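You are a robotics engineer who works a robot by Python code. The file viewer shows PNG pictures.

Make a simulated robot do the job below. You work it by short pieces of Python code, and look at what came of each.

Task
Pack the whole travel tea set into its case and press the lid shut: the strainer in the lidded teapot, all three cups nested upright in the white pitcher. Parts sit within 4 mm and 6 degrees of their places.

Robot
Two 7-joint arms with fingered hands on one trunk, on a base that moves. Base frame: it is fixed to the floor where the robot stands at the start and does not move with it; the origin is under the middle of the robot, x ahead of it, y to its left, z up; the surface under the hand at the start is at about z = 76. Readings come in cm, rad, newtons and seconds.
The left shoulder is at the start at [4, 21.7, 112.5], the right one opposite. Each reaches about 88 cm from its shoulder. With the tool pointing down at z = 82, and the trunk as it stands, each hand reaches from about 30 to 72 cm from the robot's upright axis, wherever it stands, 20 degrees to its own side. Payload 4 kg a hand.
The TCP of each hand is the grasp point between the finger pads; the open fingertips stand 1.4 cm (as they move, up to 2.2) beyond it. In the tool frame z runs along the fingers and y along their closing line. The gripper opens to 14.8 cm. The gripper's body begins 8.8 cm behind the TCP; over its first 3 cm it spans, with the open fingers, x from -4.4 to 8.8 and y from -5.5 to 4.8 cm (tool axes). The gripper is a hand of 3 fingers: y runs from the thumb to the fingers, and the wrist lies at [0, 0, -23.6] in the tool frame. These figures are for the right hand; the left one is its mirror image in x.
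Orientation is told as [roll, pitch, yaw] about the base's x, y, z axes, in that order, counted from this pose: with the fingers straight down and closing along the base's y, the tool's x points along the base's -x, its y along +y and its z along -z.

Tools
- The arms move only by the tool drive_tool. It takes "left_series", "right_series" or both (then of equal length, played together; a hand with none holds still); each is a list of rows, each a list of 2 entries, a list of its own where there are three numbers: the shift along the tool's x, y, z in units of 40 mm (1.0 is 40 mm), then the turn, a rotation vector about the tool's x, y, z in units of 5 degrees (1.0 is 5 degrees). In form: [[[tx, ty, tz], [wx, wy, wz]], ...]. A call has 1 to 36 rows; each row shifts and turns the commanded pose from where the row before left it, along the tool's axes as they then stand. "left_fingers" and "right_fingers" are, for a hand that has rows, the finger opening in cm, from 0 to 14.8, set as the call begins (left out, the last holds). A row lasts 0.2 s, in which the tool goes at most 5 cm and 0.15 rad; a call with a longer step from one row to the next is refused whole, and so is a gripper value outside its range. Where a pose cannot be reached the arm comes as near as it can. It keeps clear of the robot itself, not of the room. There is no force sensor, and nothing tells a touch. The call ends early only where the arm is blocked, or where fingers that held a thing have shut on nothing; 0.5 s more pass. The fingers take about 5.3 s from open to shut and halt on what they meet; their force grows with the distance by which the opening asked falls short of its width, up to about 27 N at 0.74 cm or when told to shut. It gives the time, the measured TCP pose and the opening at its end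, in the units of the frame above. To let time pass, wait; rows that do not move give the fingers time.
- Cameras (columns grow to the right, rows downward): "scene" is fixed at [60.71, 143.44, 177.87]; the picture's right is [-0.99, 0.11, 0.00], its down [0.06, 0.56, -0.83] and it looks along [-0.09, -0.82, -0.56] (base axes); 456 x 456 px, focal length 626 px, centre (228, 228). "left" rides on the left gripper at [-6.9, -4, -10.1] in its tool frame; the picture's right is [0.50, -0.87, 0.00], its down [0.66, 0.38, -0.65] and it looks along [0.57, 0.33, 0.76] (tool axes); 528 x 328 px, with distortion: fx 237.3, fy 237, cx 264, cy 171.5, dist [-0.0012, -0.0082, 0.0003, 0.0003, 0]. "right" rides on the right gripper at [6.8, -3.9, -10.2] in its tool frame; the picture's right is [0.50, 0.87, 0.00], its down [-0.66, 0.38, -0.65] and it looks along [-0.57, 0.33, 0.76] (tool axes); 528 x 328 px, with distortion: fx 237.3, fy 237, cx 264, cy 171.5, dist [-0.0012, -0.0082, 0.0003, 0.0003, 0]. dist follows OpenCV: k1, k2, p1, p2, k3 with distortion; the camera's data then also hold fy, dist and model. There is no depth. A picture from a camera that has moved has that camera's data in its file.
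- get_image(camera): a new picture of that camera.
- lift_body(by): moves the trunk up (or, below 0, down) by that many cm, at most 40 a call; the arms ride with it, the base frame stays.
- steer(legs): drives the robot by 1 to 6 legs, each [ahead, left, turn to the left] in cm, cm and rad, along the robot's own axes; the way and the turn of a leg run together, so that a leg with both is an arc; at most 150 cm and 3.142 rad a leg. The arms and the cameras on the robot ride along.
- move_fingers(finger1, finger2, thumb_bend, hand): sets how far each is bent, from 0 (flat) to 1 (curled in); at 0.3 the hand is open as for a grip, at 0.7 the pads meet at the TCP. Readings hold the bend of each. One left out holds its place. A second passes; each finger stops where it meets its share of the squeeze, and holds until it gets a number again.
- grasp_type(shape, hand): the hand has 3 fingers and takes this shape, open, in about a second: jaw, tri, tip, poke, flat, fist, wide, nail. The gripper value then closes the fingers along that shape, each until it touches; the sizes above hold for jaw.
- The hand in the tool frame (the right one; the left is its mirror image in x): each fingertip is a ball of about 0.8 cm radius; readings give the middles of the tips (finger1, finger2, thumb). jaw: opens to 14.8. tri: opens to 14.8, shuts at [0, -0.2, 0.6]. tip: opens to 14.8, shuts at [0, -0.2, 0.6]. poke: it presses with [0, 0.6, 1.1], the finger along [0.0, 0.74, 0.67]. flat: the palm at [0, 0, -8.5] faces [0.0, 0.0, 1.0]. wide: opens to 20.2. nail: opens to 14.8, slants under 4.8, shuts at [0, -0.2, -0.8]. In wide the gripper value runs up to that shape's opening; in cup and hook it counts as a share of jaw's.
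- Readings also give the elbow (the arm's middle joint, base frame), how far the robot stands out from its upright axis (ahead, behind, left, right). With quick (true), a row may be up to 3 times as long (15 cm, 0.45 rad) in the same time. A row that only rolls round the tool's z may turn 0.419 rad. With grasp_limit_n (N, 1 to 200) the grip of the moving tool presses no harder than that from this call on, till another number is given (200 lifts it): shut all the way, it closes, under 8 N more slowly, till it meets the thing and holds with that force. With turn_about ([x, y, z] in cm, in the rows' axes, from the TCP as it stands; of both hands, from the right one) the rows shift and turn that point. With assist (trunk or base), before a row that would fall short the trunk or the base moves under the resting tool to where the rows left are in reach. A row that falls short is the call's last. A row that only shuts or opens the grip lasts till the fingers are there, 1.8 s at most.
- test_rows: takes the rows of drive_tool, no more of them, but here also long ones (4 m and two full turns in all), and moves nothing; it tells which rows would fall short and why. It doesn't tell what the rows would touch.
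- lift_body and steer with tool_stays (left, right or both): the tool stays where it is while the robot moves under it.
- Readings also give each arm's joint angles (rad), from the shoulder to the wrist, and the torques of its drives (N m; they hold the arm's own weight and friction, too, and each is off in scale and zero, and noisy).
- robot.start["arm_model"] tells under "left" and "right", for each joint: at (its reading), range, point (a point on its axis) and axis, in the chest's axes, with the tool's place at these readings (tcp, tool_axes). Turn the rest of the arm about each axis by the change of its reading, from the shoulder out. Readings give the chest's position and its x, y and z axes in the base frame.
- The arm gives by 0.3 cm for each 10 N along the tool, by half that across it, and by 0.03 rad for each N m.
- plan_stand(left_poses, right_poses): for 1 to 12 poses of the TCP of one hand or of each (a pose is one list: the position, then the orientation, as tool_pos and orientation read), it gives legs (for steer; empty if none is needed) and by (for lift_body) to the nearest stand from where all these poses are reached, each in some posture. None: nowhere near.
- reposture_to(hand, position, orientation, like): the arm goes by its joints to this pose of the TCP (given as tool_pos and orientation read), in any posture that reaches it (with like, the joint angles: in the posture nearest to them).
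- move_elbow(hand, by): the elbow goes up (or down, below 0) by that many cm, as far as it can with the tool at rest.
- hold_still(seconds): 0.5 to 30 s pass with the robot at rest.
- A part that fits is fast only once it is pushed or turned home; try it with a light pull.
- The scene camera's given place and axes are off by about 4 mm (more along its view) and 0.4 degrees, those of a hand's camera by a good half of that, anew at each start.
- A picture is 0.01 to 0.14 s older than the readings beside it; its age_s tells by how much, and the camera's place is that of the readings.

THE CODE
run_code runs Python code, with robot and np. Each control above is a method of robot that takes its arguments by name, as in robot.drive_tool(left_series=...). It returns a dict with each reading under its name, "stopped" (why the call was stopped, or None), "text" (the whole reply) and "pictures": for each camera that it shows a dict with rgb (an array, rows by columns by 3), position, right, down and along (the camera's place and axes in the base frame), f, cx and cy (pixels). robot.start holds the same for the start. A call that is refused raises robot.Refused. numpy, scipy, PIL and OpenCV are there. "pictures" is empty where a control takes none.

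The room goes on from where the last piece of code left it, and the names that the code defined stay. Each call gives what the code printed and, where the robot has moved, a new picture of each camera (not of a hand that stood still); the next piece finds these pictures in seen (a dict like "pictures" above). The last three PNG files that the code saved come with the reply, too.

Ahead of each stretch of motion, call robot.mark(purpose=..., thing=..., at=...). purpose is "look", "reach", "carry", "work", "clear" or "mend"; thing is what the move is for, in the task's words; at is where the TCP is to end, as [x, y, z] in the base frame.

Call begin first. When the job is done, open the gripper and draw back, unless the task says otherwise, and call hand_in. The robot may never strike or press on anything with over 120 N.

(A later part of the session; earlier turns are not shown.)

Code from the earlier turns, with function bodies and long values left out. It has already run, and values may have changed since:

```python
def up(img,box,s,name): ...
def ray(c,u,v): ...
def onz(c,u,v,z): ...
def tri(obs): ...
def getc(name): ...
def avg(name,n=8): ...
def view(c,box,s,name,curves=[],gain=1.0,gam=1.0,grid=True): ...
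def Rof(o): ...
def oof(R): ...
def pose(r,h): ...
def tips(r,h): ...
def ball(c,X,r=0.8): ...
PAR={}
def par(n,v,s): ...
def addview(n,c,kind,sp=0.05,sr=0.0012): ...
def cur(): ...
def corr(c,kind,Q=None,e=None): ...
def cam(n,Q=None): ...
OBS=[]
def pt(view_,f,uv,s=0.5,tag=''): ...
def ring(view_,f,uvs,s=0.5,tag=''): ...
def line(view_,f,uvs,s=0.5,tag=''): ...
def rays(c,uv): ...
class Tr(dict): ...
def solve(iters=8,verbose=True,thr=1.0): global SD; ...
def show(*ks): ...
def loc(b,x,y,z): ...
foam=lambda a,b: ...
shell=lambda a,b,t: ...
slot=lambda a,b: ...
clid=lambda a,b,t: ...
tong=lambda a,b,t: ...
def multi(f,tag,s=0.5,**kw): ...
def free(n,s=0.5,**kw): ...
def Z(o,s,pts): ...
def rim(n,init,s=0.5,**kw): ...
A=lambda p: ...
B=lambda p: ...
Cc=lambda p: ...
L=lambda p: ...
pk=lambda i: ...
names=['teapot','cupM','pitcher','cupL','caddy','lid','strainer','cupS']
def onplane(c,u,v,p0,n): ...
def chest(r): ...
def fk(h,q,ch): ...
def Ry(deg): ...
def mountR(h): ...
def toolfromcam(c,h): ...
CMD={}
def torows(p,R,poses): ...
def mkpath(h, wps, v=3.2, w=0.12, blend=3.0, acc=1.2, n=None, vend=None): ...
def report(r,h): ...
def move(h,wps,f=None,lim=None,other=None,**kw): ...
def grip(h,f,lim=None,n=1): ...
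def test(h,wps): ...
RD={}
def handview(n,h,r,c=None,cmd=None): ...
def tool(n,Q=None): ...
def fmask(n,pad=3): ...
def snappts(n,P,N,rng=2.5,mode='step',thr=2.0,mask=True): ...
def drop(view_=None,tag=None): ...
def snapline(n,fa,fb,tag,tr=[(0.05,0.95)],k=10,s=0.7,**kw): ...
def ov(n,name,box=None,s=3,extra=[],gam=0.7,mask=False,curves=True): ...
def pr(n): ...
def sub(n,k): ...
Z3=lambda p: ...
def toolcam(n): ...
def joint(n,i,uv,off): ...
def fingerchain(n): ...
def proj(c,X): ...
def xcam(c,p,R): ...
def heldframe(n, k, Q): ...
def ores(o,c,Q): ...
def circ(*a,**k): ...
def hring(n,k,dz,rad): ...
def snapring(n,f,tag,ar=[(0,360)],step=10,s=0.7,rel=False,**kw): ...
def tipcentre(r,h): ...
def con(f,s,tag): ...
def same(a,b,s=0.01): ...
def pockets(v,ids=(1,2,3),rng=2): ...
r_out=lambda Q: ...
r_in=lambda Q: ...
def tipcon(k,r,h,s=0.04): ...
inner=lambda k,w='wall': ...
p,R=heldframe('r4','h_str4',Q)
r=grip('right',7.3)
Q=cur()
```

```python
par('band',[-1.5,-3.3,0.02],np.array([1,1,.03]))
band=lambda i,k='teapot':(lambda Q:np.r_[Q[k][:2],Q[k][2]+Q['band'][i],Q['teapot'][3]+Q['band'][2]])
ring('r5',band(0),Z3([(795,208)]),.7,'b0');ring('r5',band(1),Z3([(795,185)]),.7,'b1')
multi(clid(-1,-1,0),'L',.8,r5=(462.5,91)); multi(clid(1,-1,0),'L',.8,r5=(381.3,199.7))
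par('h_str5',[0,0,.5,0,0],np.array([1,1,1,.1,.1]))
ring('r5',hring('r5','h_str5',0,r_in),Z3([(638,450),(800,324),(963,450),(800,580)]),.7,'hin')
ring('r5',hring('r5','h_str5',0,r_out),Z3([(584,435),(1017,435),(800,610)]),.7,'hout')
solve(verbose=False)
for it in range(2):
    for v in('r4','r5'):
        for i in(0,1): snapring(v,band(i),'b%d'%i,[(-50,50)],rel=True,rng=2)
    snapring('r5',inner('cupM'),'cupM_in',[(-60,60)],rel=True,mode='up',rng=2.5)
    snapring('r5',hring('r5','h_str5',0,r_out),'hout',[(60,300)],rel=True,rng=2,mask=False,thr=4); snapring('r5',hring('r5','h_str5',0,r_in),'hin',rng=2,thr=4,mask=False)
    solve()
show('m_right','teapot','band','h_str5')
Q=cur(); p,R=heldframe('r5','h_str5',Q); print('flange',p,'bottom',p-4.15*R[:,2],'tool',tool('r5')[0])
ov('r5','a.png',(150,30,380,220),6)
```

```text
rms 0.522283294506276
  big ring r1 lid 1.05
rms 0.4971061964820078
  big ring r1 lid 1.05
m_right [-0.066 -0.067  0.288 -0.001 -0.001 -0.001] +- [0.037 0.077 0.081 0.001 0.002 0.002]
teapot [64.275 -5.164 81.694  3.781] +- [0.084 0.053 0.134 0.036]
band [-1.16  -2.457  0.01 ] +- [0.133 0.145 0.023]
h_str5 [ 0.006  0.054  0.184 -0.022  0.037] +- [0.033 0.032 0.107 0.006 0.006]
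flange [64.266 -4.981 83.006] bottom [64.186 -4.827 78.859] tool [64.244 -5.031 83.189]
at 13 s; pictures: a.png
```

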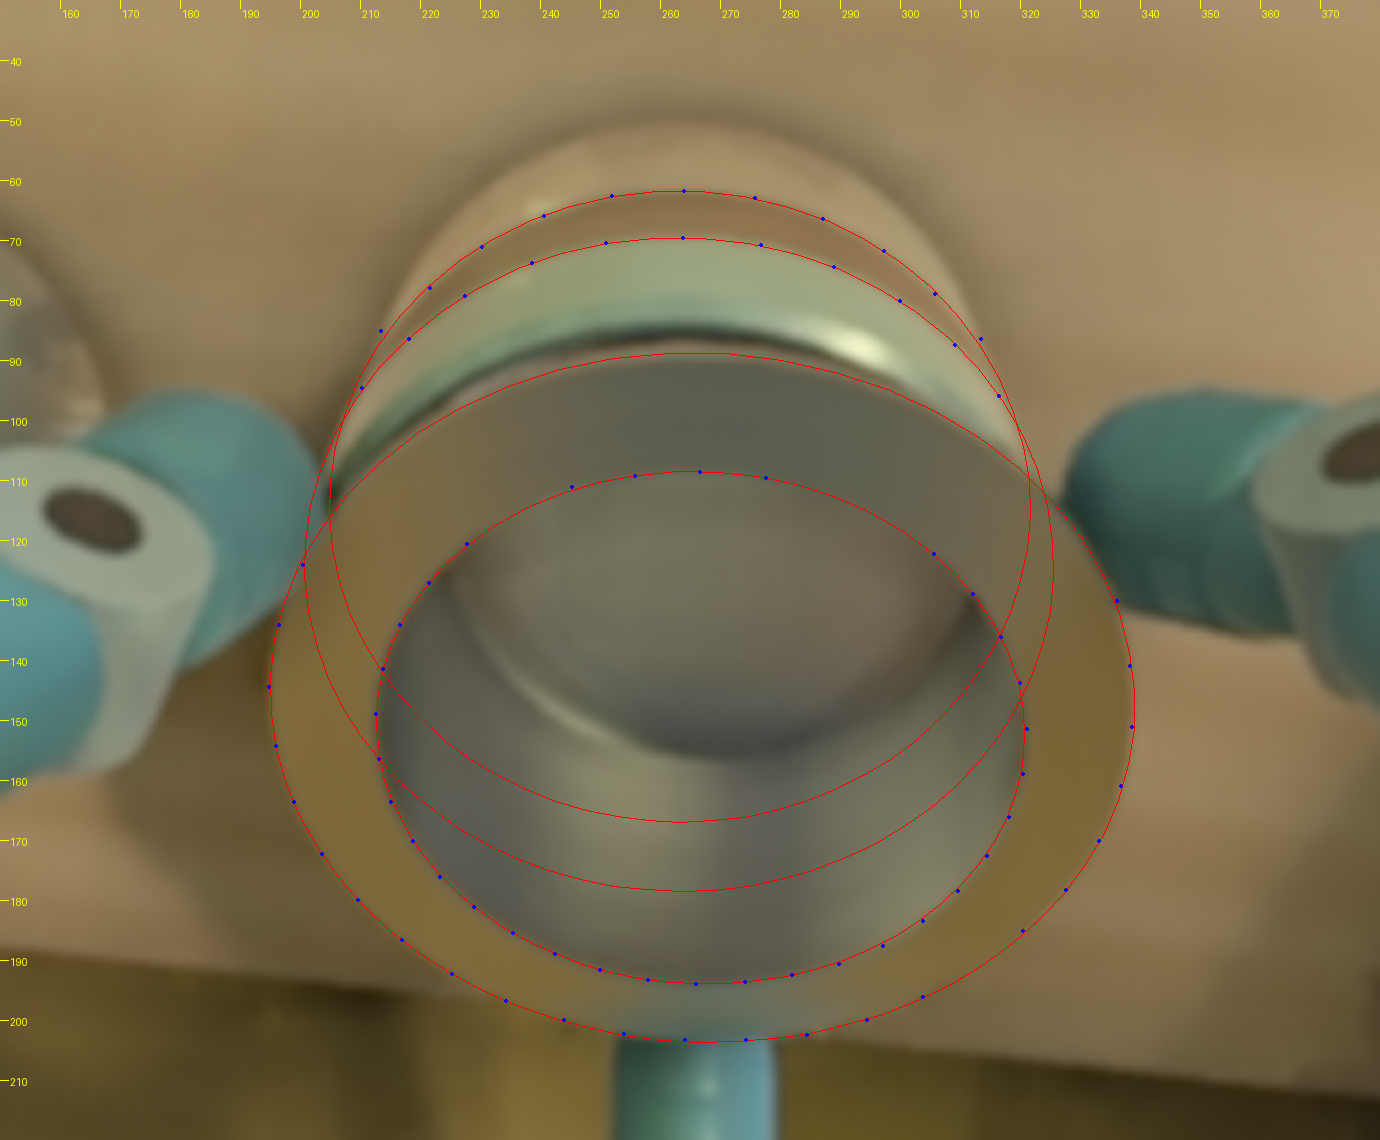

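```python
r=move('right',[([64.29,-5.13,82.42],-30)],v=0.5,acc=0.4)
robot.mark(purpose='clear',thing='strainer',at=[64.3,-5.1,82.5])
r=grip('right',8.6)
handview('r6','right',r); addview('s6',avg('scene',4),'scene')
par('str2',[64.27,-5.16,81.85],1)
s2o=lambda Q:np.r_[Q['str2'],r_out(Q)]; s2i=lambda Q:np.r_[Q['str2'],r_in(Q)]
for it in range(3):
    for i in(0,1): snapring('r6',band(i),'b%d'%i,[(-50,50)],rel=True,rng=3)
    snapring('r6',inner('cupM'),'cupM_in',[(-60,60)],rel=True,mode='up',rng=3)
    snapring('r6',s2o,'so',[(60,300)],rel=True,rng=5-it*1.5,thr=4); snapring('r6',s2i,'si',rng=5-it*1.5,thr=4)
    solve(verbose=it==2)
show('teapot','str2');print(tool('r6')[0])
ov('r6','a.png',(40,30,380,220),5)
view(cam('s6'),(120,150,200,245),11,'b.png')
```

```text
right t 14.0 stop None 
 cmd [64.29 -5.13 82.42] [ 0.     0.    -0.524] 
 cam [64.383 -5.23  82.678] [ 0.002  0.001 -0.526] 
 rd  [64.23 -5.42 82.53] [0.001, -0.002, -0.526] 
 w 7.37 [[3.92, 2.18, 0.6], [-3.93, 2.33, 0.61], [-0.03, -4.39, 0.57]] 
 q [1.463, 0.059, -1.55, 0.745, -2.222, 1.81, 2.218] elbow [40.17, -20.67, 108.7] chest [0.61, 0.12, 112.45] 
 tq [20.72, -0.85, 4.63, 0.18, -0.02, -0.01, -0.12]
right t 14.8 stop None 
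 cmd [64.29 -5.13 82.42] [ 0.     0.    -0.524] 
 cam [64.266 -5.319 82.583] [-0.001  0.001 -0.526] 
 rd  [64.22 -5.42 82.47] [0.001, -0.002, -0.526] 
 w 8.68 [[4.46, 2.58, 0.57], [-4.43, 2.61, 0.64], [0.01, -5.04, 0.54]] 
 q [1.463, 0.059, -1.55, 0.747, -2.224, 1.808, 2.22] elbow [40.33, -20.97, 108.69] chest [0.62, 0.12, 112.44] 
 tq [21.61, -0.42, 4.95, 0.59, 0.01, 0.11, -0.08]
rms 0.5055274001799827
  big ring r1 lid 1.04
teapot [64.269 -5.172 81.691  3.781] +- [0.082 0.047 0.134 0.036]
str2 [64.318 -5.275 81.824] +- [0.05  0.049 0.114]
[64.275 -5.341 82.554]
at 15 s; pictures: scene, right, a.png, b.png
```

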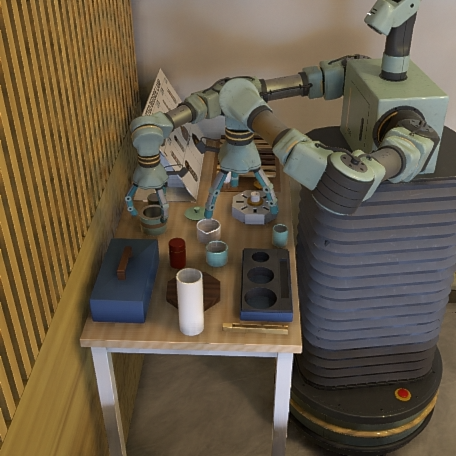

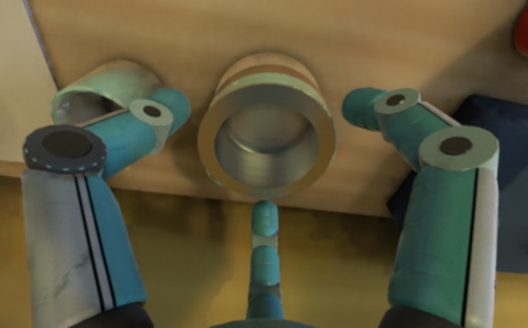

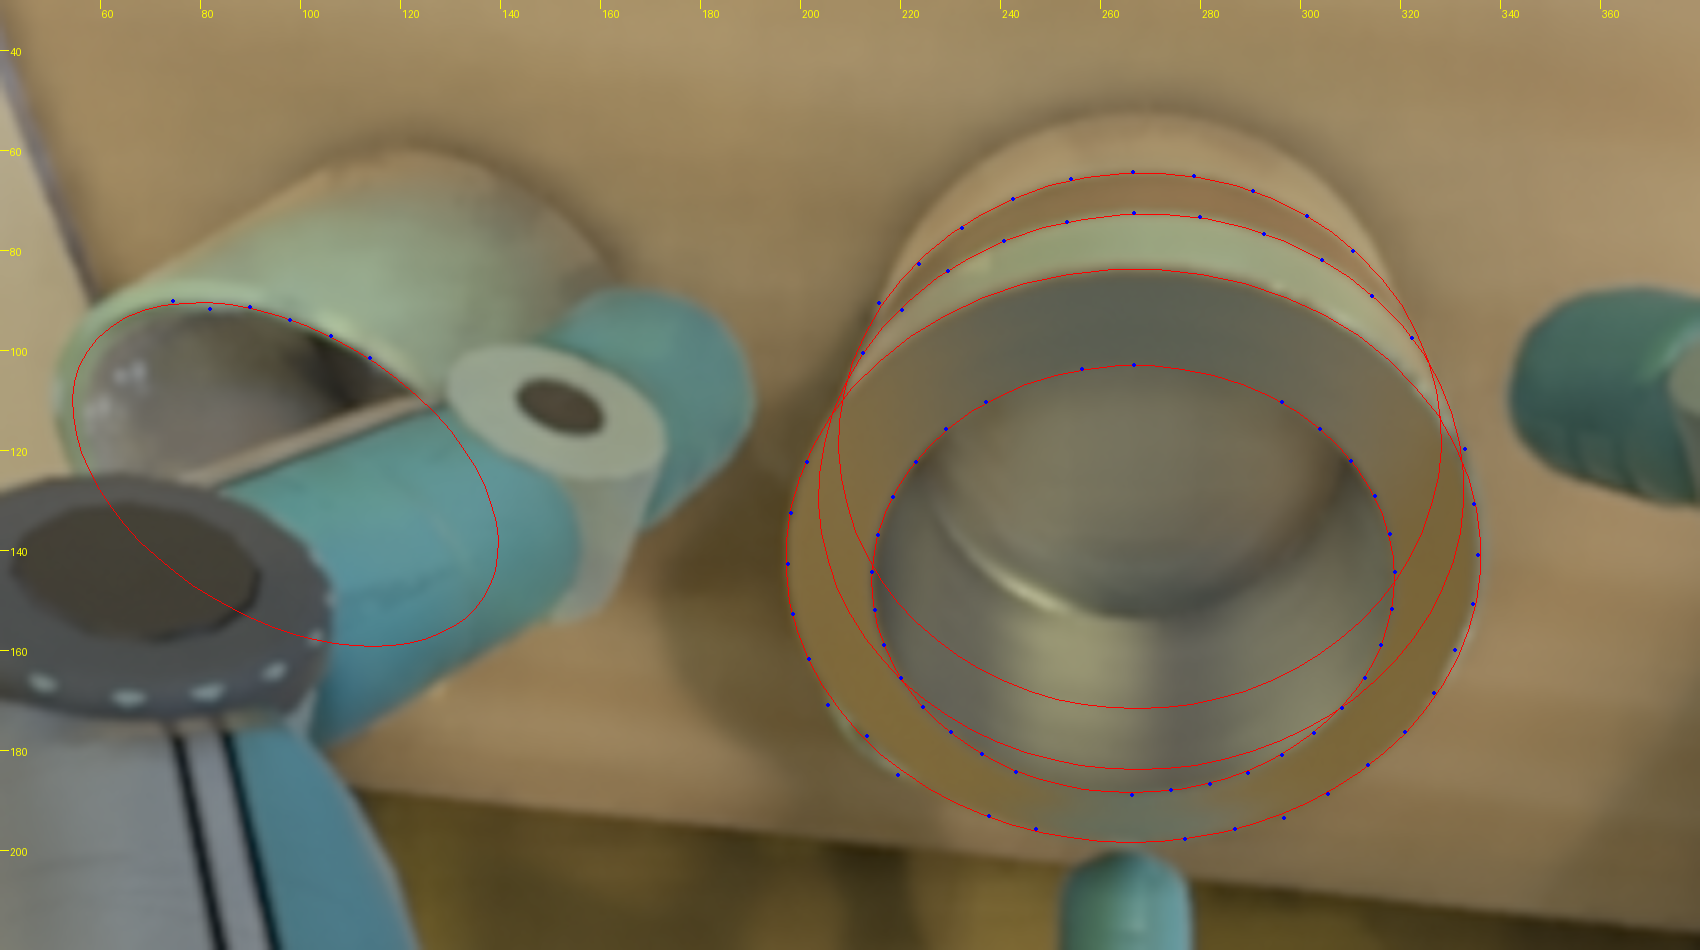

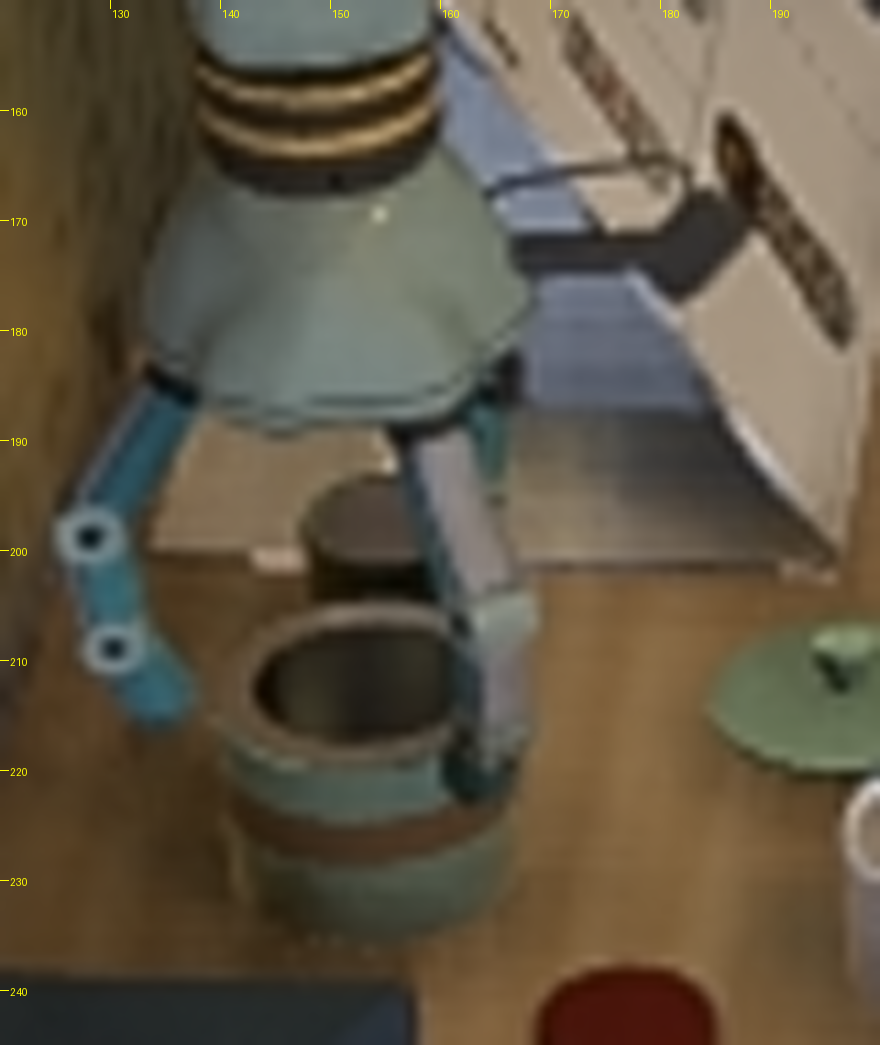

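```python
show('lid','c_knob')
robot.mark(purpose='clear',thing='strainer',at=[64.0,-5.3,85.2])
r=move('right',[([64.29,-5.13,85.2],-30)],v=2)
robot.mark(purpose='reach',thing='teapot lid',at=[51.75,-10.95,78.7])
r=move('right',[([51.82,-10.8,85.4],-30),([51.82,-10.8,81.8],-30)],f=3.4)
handview('r7','right',r); addview('s7',avg('scene',4),'scene')
Q=cur()
ov('r7','a.png',extra=[circ(*Q[n]) for n in names if n!='strainer']+[circ(*Q['c_knob'],0.85)],mask=True)
view(cam('s7'),(160,150,240,245),11,'b.png')
```

```text
lid [ 51.683 -10.838  76.853   3.721] +- [0.055 0.05  0.116 0.016]
c_knob [ 51.643 -10.774  78.554] +- [0.146 0.131 0.309]
right t 15.9 stop None 
 cmd [64.29 -5.13 85.2 ] [ 0.     0.    -0.524] 
 cam [64.203 -5.149 85.386] [ 0.001 -0.001 -0.527] 
 rd  [64.07 -5.32 85.25] [0.001, -0.002, -0.526] 
 w 8.66 [[4.46, 2.62, 0.55], [-4.43, 2.61, 0.64], [0.01, -5.04, 0.54]] 
 q [1.51, 0.072, -1.555, 0.78, -2.213, 1.855, 2.218] elbow [40.71, -21.26, 110.43] chest [0.63, 0.13, 112.44] 
 tq [22.18, -0.12, 5.16, 0.55, -0.08, 0.16, -0.04]
right t 18.7 stop None 
 cmd [ 51.82 -10.8   81.8 ] [ 0.     0.    -0.524] 
 cam [ 51.786 -10.749  82.003] [-0.001  0.    -0.526] 
 rd  [ 51.74 -10.98  81.83] [0.001, -0.002, -0.526] 
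 w 3.33 [[2.14, 1.24, 0.6], [-2.13, 1.15, 0.6], [-0.05, -2.52, 0.62]] 
 q [1.389, 0.464, -1.511, 1.628, -2.342, 1.89, 2.653] elbow [37.56, -35.41, 106.64] chest [0.44, 0.1, 112.45] 
 tq [18.45, -0.33, 7.06, 0.83, 0.05, 0.0, -0.13]
at 19 s; pictures: scene, right, a.png, b.png
```

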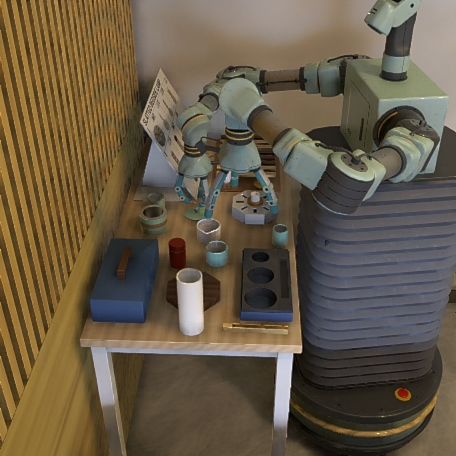

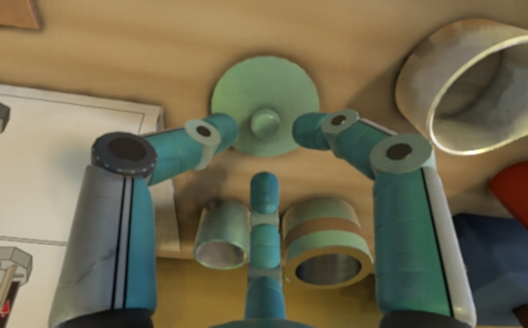

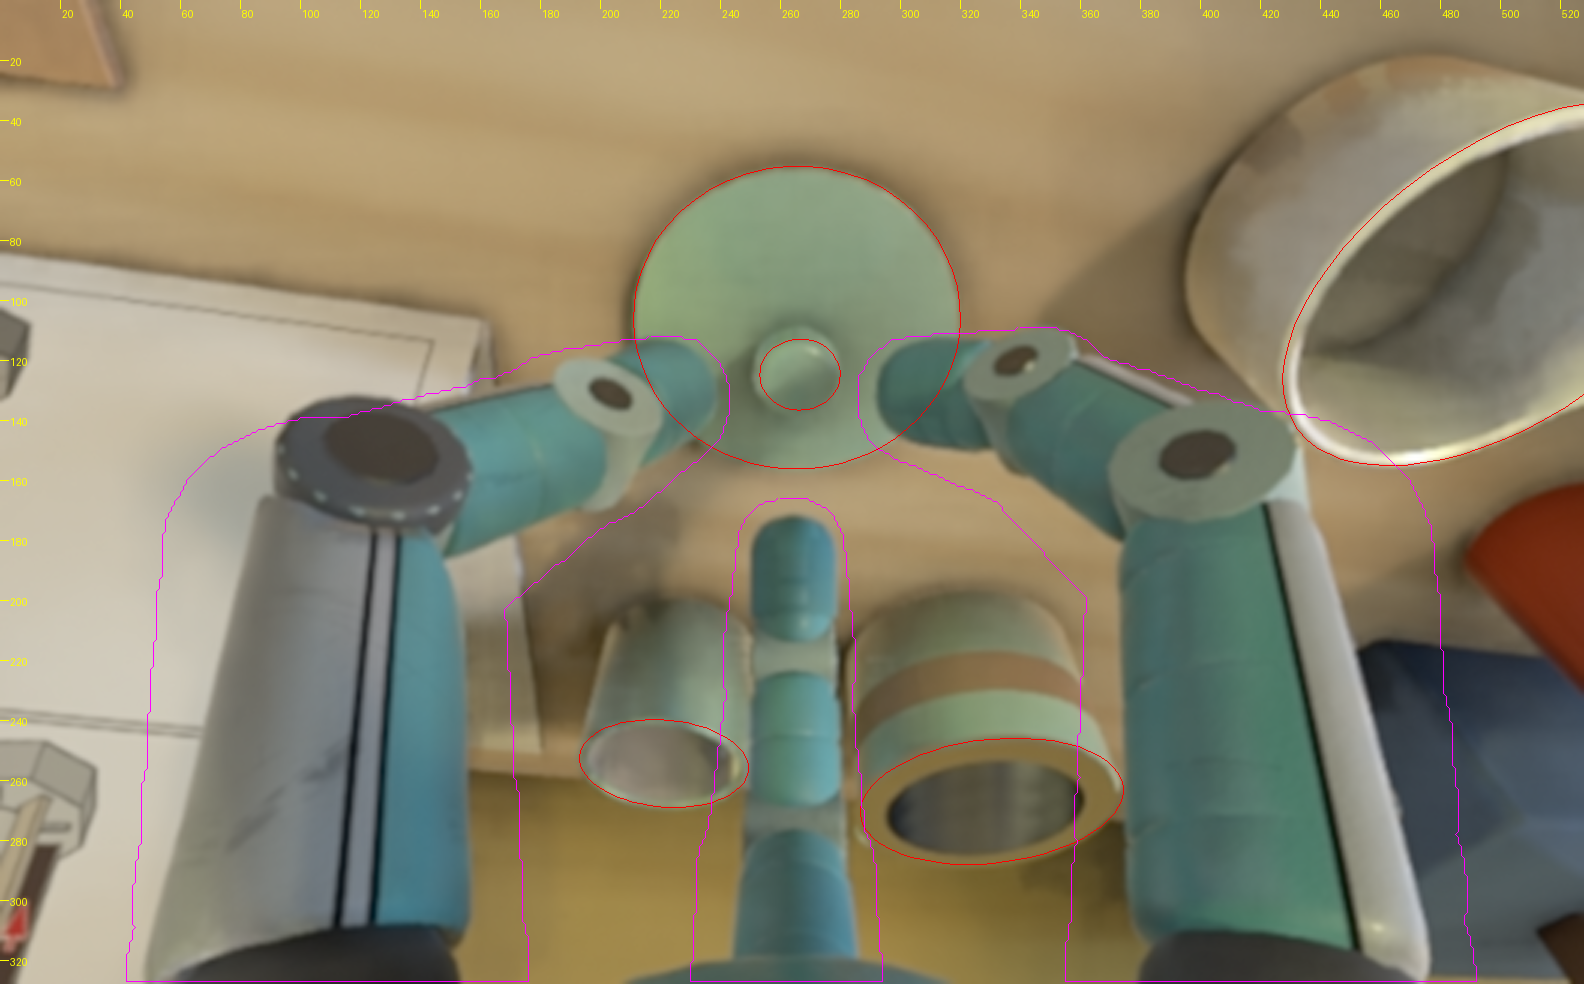

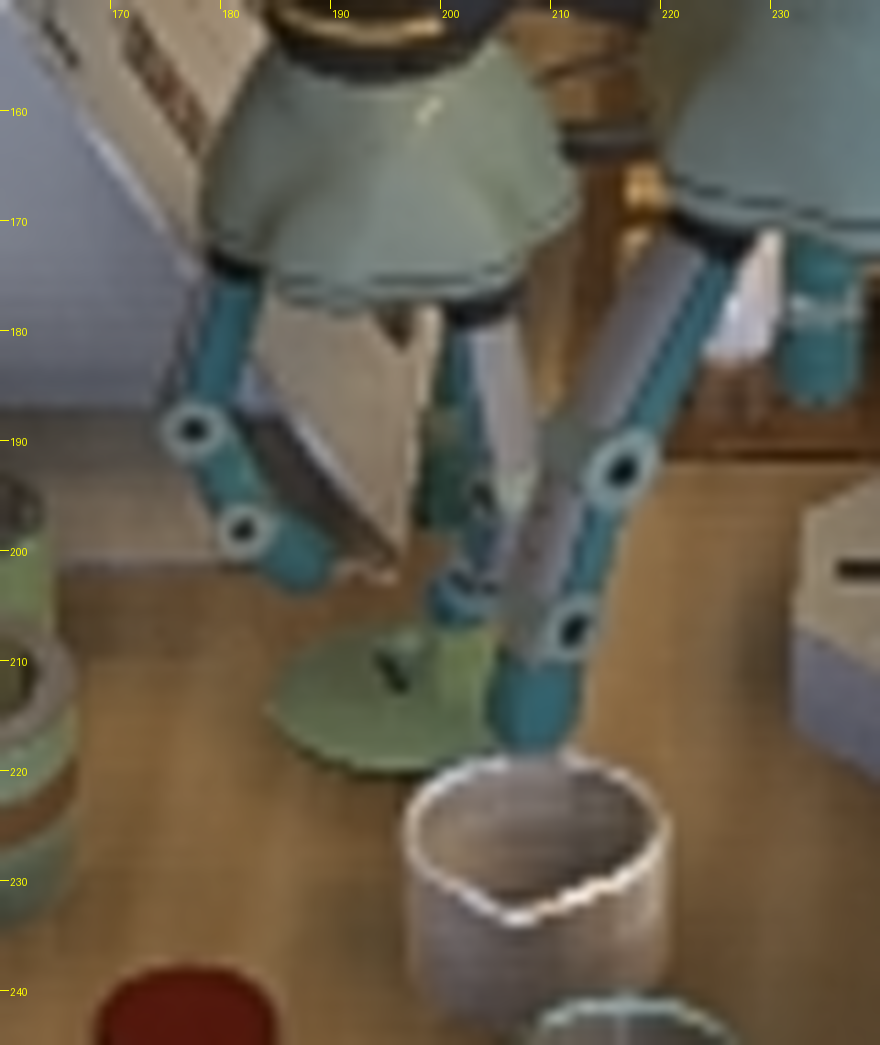

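```python
par('knob',[1.7,0.95],0.5)
knob=lambda Q:np.r_[Q['lid'][:2],Q['lid'][2]+Q['knob'][0],Q['knob'][1]]
for it in range(2):
    snapring('r7','lid','lid',rng=2,thr=3); snapring('r7',s2o,'so',rng=1.5,thr=6); snapring('r7',s2i,'si',rng=2,thr=6)
    snapring('r7',inner('pitcher'),'pitcher_in',[(-60,110)],rel=True,mode='up',rng=3)
    for i in(0,1): snapring('r7',band(i),'b%d'%i,[(-50,50)],rel=True,rng=2)
    snapring('r7',knob,'knob',[(90,270)],rel=True,step=20,rng=2.5); snapring('r0',knob,'knob',[(90,270)],rel=True,step=30,rng=2,mode='dn')
    solve(verbose=it==1)
show('lid','knob','m_right');off=tool('r7')[0]-CMD['right'][0];print(off)
L_=cur()['lid']
r=move('right',[(np.array([L_[0],L_[1],78.6])-off,-30)],v=1.5,acc=0.7)
r=grip('right',0,lim=8)
handview('r8','right',r); addview('s8',avg('scene',4),'scene')
Q=cur()
ov('r8','a.png',extra=[circ(*Q[n]) for n in names if n!='strainer']+[circ(*knob(Q))])
view(cam('s8'),(160,150,240,245),11,'b.png')
```

```text
rms 0.502060454024983
  big ring r1 lid 1.05
  big ring r4 teapot_in 1.01
lid [ 51.698 -10.843  76.858   3.722] +- [0.05  0.041 0.111 0.014]
knob [1.698 0.882] +- [0.082 0.03 ]
m_right [-0.073 -0.053  0.267  0.    -0.001 -0.001] +- [0.035 0.075 0.078 0.001 0.002 0.002]
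[-0.083 -0.048  0.153]
right t 20.1 stop None 
 cmd [ 51.781 -10.795  78.447] [ 0.     0.    -0.524] 
 cam [ 51.558 -10.817  78.902] [ 0.002  0.001 -0.526] 
 rd  [ 51.78 -10.98  78.64] [0.002, -0.002, -0.526] 
 w 3.36 [[2.19, 1.3, 0.67], [-2.13, 1.15, 0.6], [-0.05, -2.52, 0.62]] 
 q [1.33, 0.457, -1.518, 1.602, -2.372, 1.84, 2.66] elbow [36.88, -35.01, 104.59] chest [0.5, -0.0, 112.32] 
 tq [16.25, 0.47, 6.16, 1.22, -0.17, -0.05, -0.03]
right t 21.7 stop None 
 cmd [ 51.781 -10.795  78.447] [ 0.     0.    -0.524] 
 cam [ 51.59  -10.851  78.952] [ 0.002 -0.001 -0.527] 
 rd  [ 51.82 -11.    78.68] [0.001, -0.004, -0.526] 
 w 1.46 [[1.33, 0.74, 0.53], [-1.23, 0.69, 0.48], [-0.02, -1.27, 0.54]] 
 q [1.332, 0.457, -1.518, 1.602, -2.374, 1.84, 2.662] elbow [37.19, -34.99, 104.64] chest [0.51, -0.03, 112.32] 
 tq [15.97, -0.55, 5.64, 0.93, 0.16, 0.0, -0.11]
at 22 s; pictures: scene, right, a.png, b.png
```

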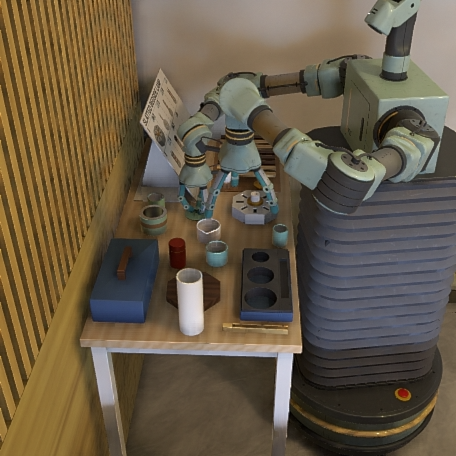

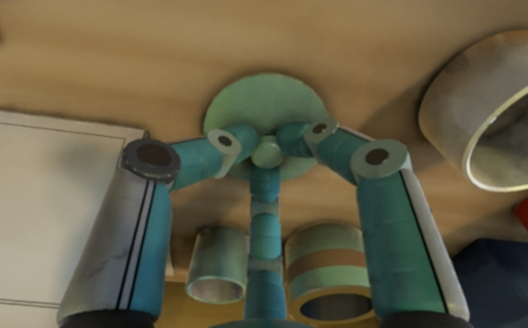

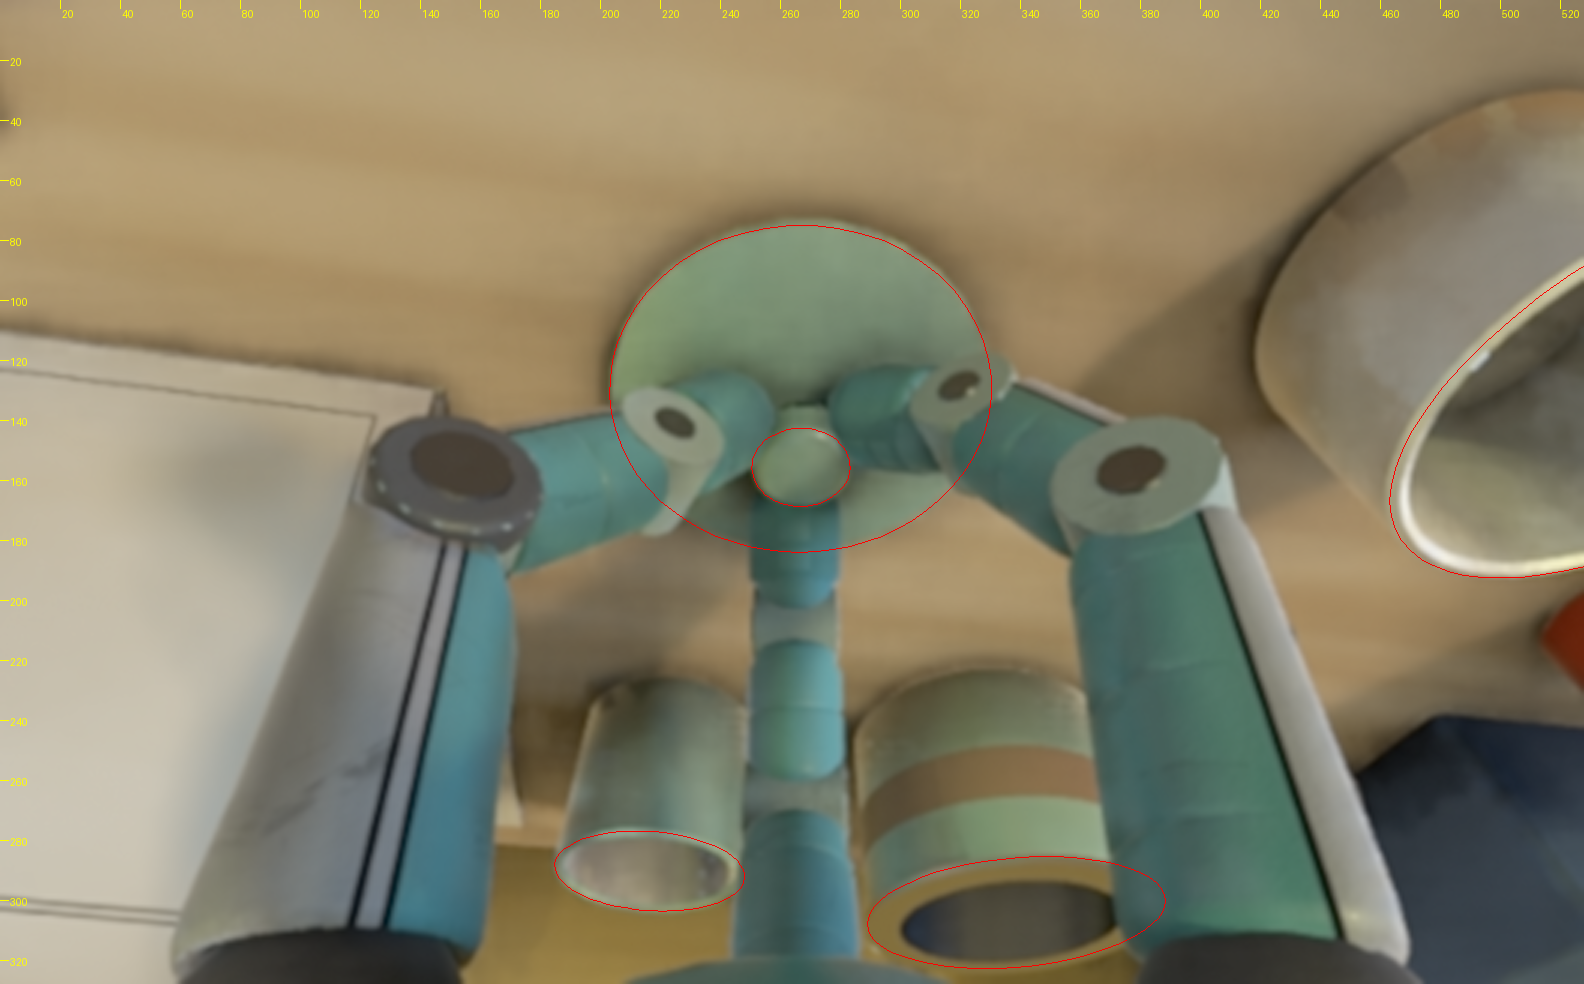

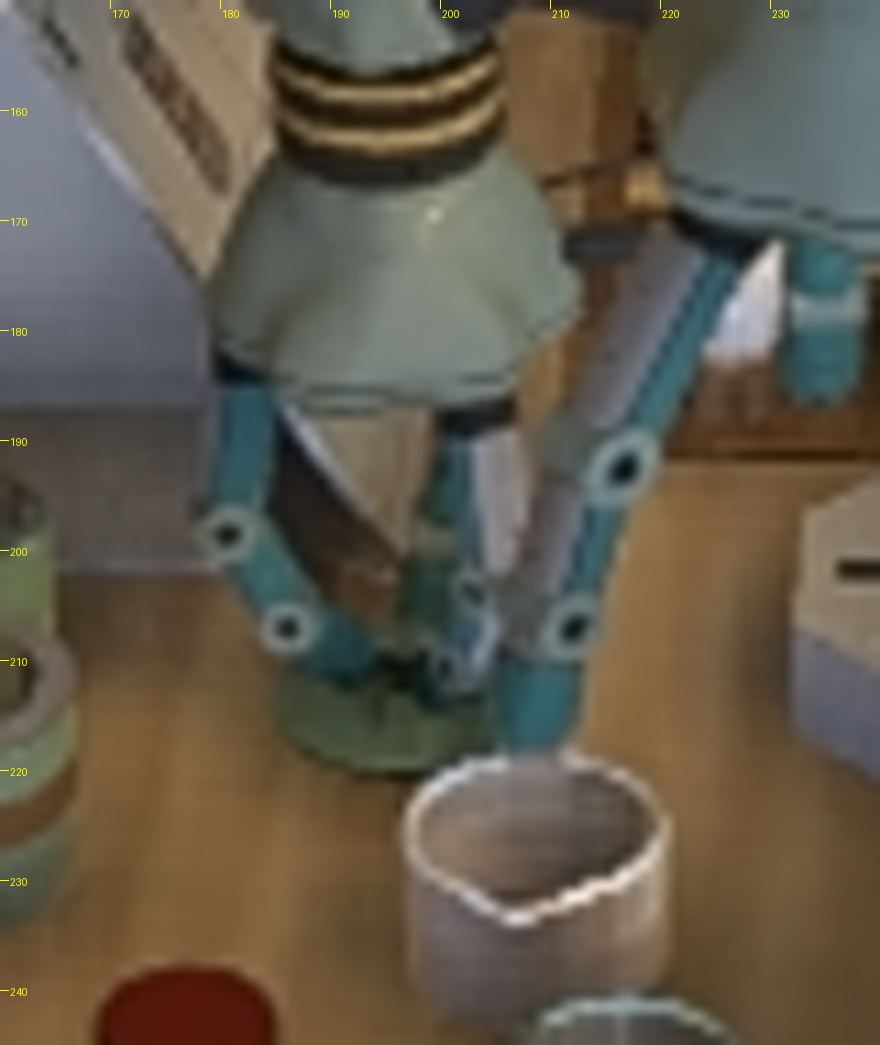

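```python
robot.mark(purpose='carry',thing='teapot lid onto the teapot',at=[64.3,-5.25,84.0])
r=move('right',[([51.8,-10.8,87],-30),([64.36,-5.09,87.3],-30),([64.36,-5.09,85.6],-30)],v=2.8)
handview('r9','right',r); addview('s9',avg('scene',4),'scene')
par('h_lid',[0,0,1.9,0,0],np.array([1,1,1,.1,.1])); r_lid=lambda Q:Q['lid'][3]
Q=cur()
ov('r9','a.png',extra=[circ(*Q['cupM']),circ(*s2o(Q)),circ(*s2i(Q)),(circ(*hring('r9','h_lid',0,r_lid)(Q)),'cyan')])
view(cam('s9'),(120,150,200,245),11,'b.png')
```

```text
right t 24.5 stop None 
 cmd [64.36 -5.09 85.6 ] [ 0.     0.    -0.524] 
 cam [64.458 -5.176 85.875] [-0.     0.    -0.526] 
 rd  [64.34 -5.26 85.61] [-0.001, -0.002, -0.526] 
 w 1.34 [[1.3, 0.74, 0.56], [-1.23, 0.69, 0.48], [0.01, -1.3, 0.65]] 
 q [1.515, 0.058, -1.545, 0.749, -2.224, 1.871, 2.192] elbow [40.47, -21.04, 110.44] chest [0.62, 0.05, 112.49] 
 tq [21.53, -0.22, 5.12, 0.6, -0.04, -0.02, -0.03]
at 24 s; pictures: scene, right, a.png, b.png
```

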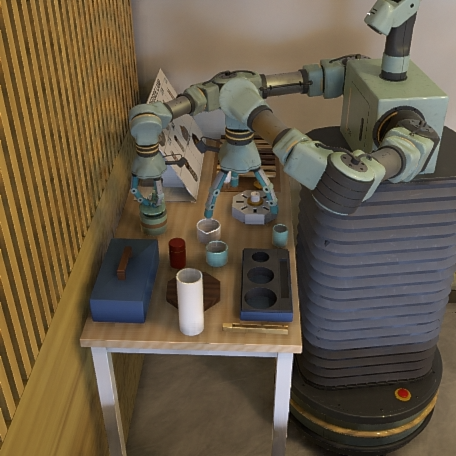

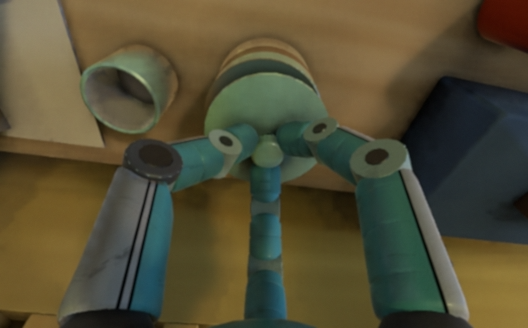

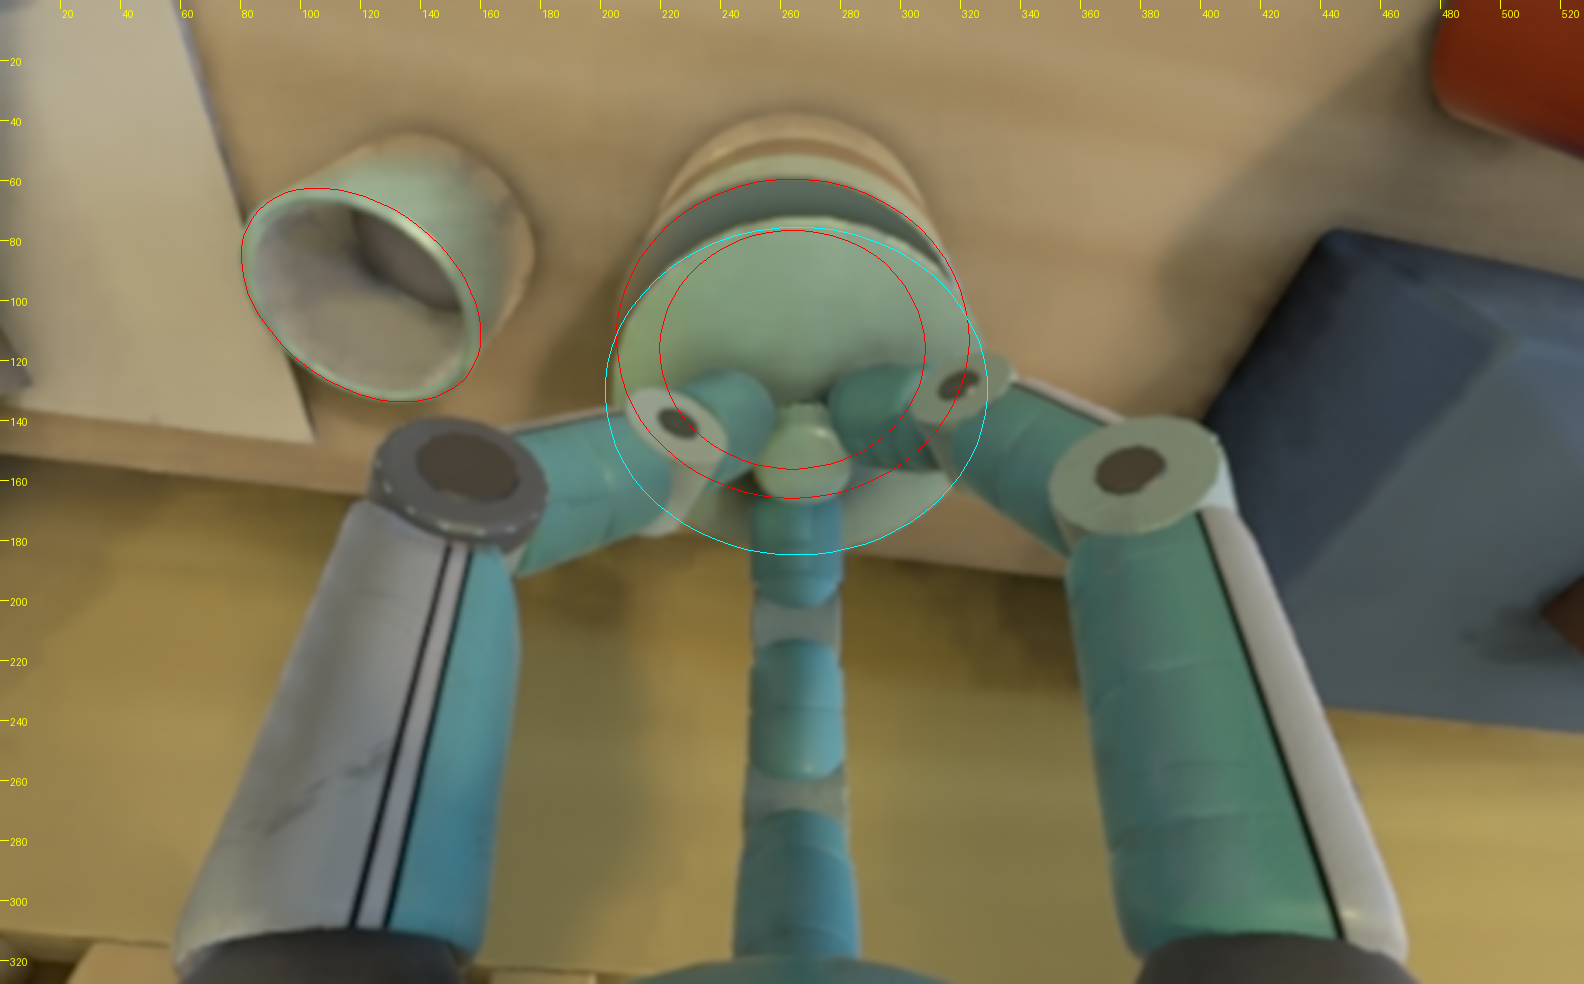

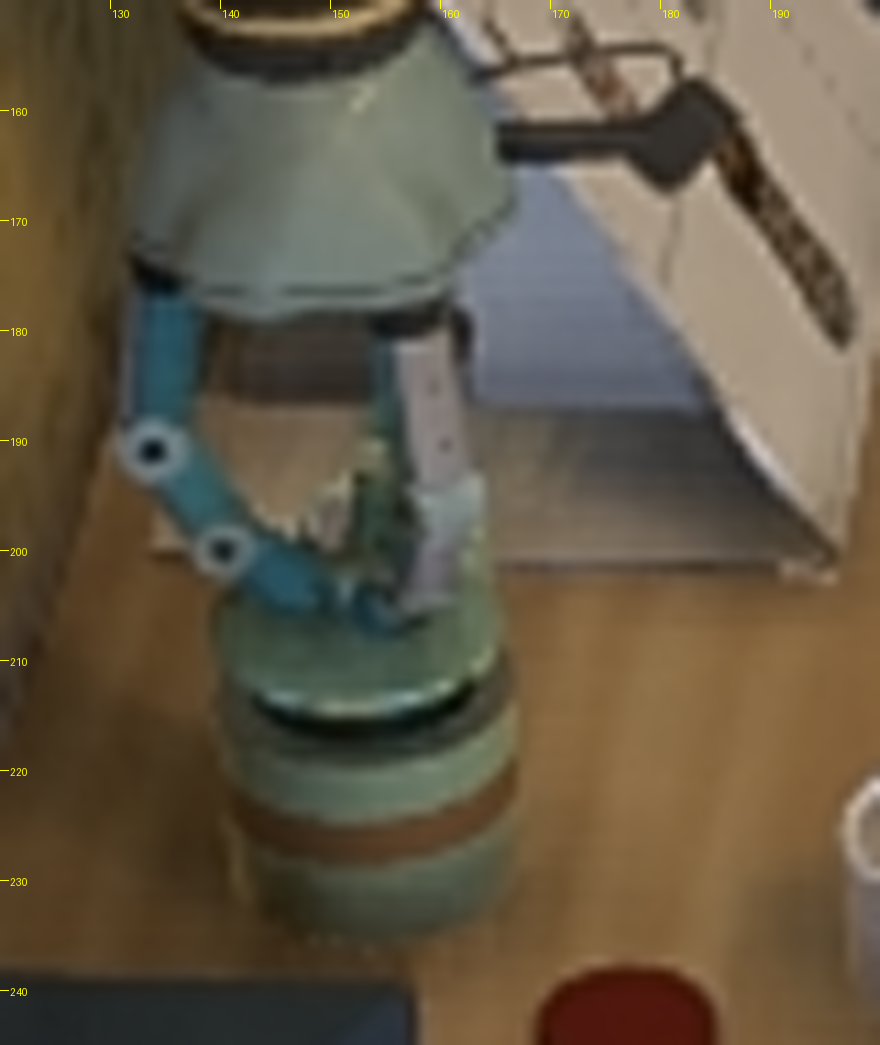

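```python
hl=hring('r9','h_lid',0,r_lid); hk=hring('r9','h_lid',lambda Q:Q['knob'][0],lambda Q:Q['knob'][1])
multi(clid(-1,-1,0),'L',.8,r9=(445,75.7))
for it in range(3):
    for i in(0,1): snapring('r9',band(i),'b%d'%i,[(-50,50)],rel=True,rng=2)
    snapring('r9',inner('cupM'),'cupM_in',[(-60,60)],rel=True,mode='up',rng=2); snapring('r9','cupM','cupM',[(90,270)],rel=True,rng=2)
    snapring('r9',s2o,'so',[(-40,40)],rel=True,rng=2,thr=4)
    snapring('r9',hl,'hl',[(-80,70),(120,160),(200,240)],rel=True,rng=4.5-it,thr=3,mask=False); snapring('r9',hk,'hk',[(90,270)],step=20,rel=True,rng=3,thr=3,mask=False)
    solve(verbose=it==2)
show('h_lid','str2','teapot');Q=cur(); p,R=heldframe('r9','h_lid',Q); print('lid',p,R[:,2],'tool',tool('r9')[0])
ov('r9','a.png',(70,30,350,200),6)
```

```text
rms 0.5097276795094307
  big ring r1 lid 1.05
  big ring r4 teapot_in 1.06
h_lid [ 0.104  0.074  2.037 -0.019 -0.026] +- [0.045 0.037 0.117 0.009 0.01 ]
str2 [64.298 -5.31  81.801] +- [0.044 0.043 0.104]
teapot [64.393 -5.202 81.59   3.828] +- [0.054 0.042 0.121 0.028]
lid [64.372 -5.036 83.736] [-0.032 -0.002  0.999] tool [64.424 -5.15  85.774]
at 24 s; pictures: a.png
```

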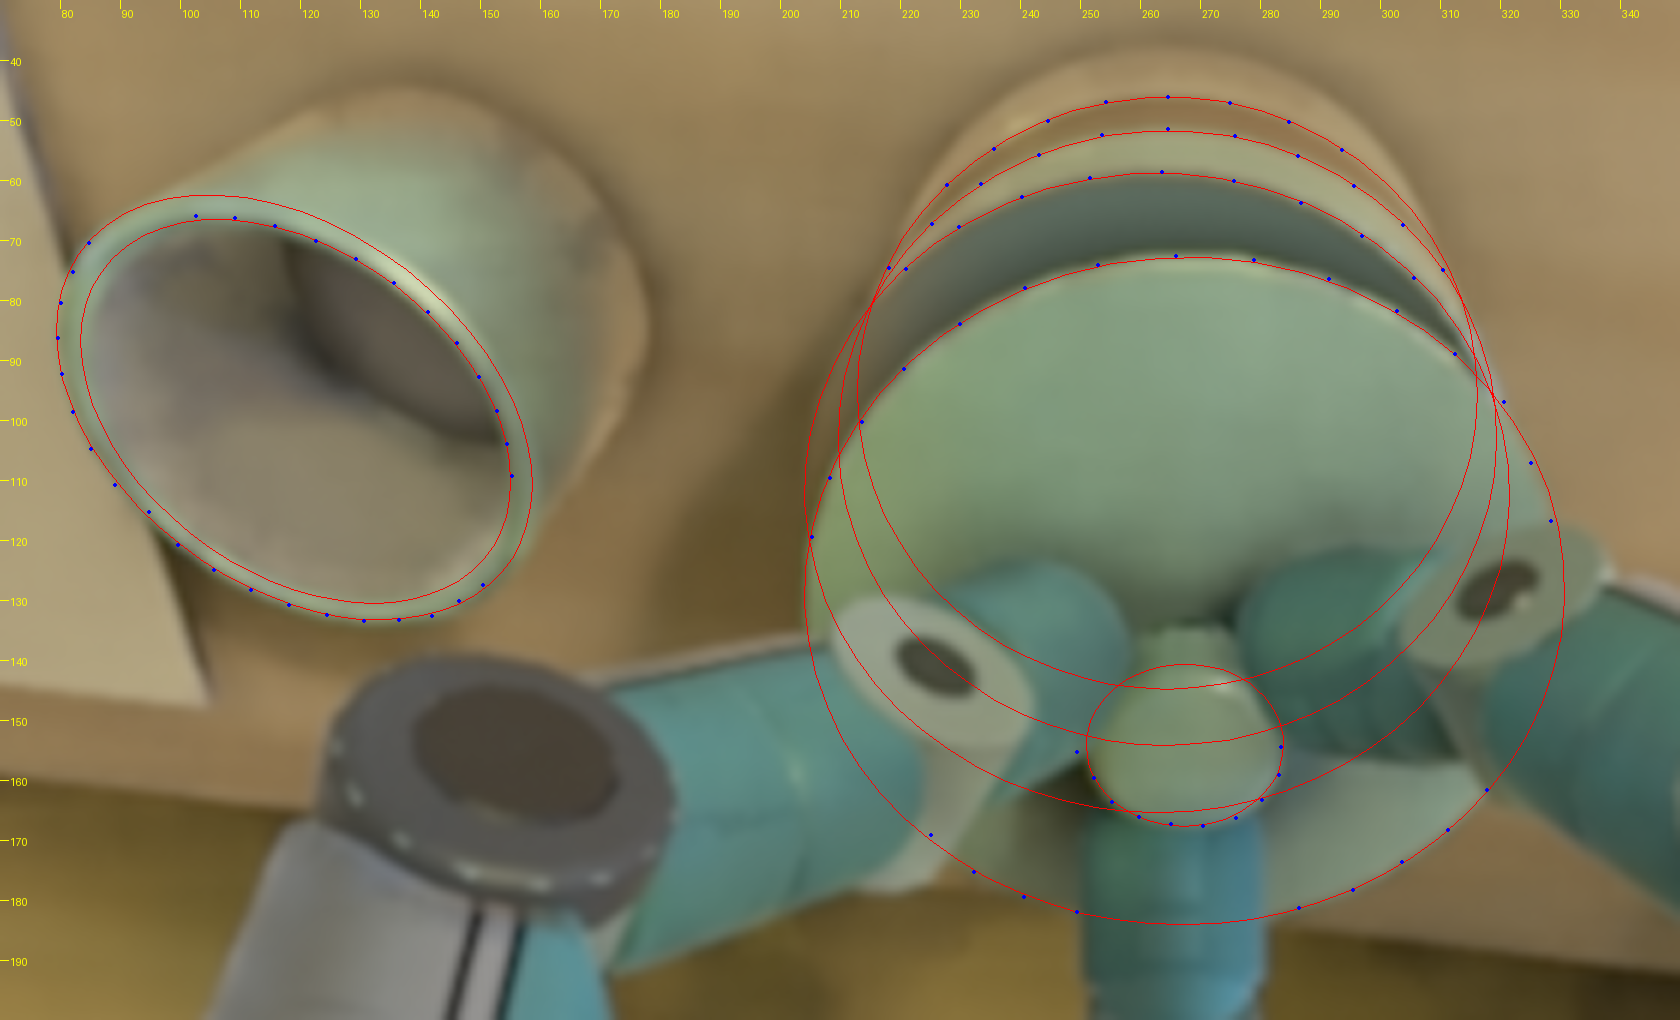

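```python
r=move('right',[([64.33,-5.32,85.0],-30),([64.33,-5.32,83.82],-30)],v=0.6,acc=0.4)
handview('r10','right',r); addview('s10',avg('scene',4),'scene')
def lidfit(v,k,init):
    par(k,init,np.array([1,1,1,.1,.1]))
    hl=hring(v,k,0,r_lid); hk=hring(v,k,lambda Q:Q['knob'][0],lambda Q:Q['knob'][1])
    for it in range(2):
        for i in(0,1): snapring(v,band(i),'b%d'%i,[(-50,50)],rel=True,rng=2.5)
        snapring(v,inner('cupM'),'cupM_in',[(-60,60)],rel=True,mode='up',rng=3); snapring(v,'cupM','cupM',[(90,270)],rel=True,rng=2.5)
        snapring(v,hl,'hl',[(-80,70),(120,160),(200,240)],rel=True,rng=2,thr=3,mask=False); snapring(v,hk,'hk',[(90,270)],step=20,rel=True,rng=3,thr=3,mask=False)
        solve(verbose=it==1)
    show(k,'str2','teapot');Q=cur(); p,R=heldframe(v,k,Q); print('lid',p,R[:,2],'tool',tool(v)[0])
lidfit('r10','h_lid10',PAR['h_lid'][0])
ov('r10','a.png',(50,30,350,200),6,curves=False)
view(cam('s10'),(120,150,200,245),11,'b.png')
```

```text
right t 25.7 stop None 
 cmd [64.33 -5.32 83.82] [ 0.     0.    -0.524] 
 cam [64.444 -5.279 84.029] [ 0.001  0.001 -0.526] 
 rd  [64.37 -5.46 84.15] [0.001, -0.002, -0.527] 
 w 1.35 [[1.3, 0.74, 0.56], [-1.23, 0.69, 0.48], [0.01, -1.3, 0.65]] 
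 q [1.485, 0.059, -1.543, 0.747, -2.229, 1.84, 2.203] elbow [40.21, -21.03, 109.41] chest [0.61, 0.06, 112.49] 
 tq [20.41, -0.59, 4.78, 0.24, -0.05, -0.13, -0.11]
rms 0.5327185995241491
  big ring r1 lid 1.06
  big ring r4 teapot_in 1.08
h_lid10 [ 0.16   0.066  2.012 -0.01  -0.005] +- [0.045 0.036 0.116 0.009 0.01 ]
str2 [64.299 -5.311 81.799] +- [0.042 0.041 0.103]
teapot [64.395 -5.204 81.596  3.826] +- [0.052 0.04  0.12  0.027]
lid [64.287 -5.232 82.071] [-0.01  -0.007  1.   ] tool [64.391 -5.371 84.083]
at 26 s; pictures: scene, right, a.png, b.png
```

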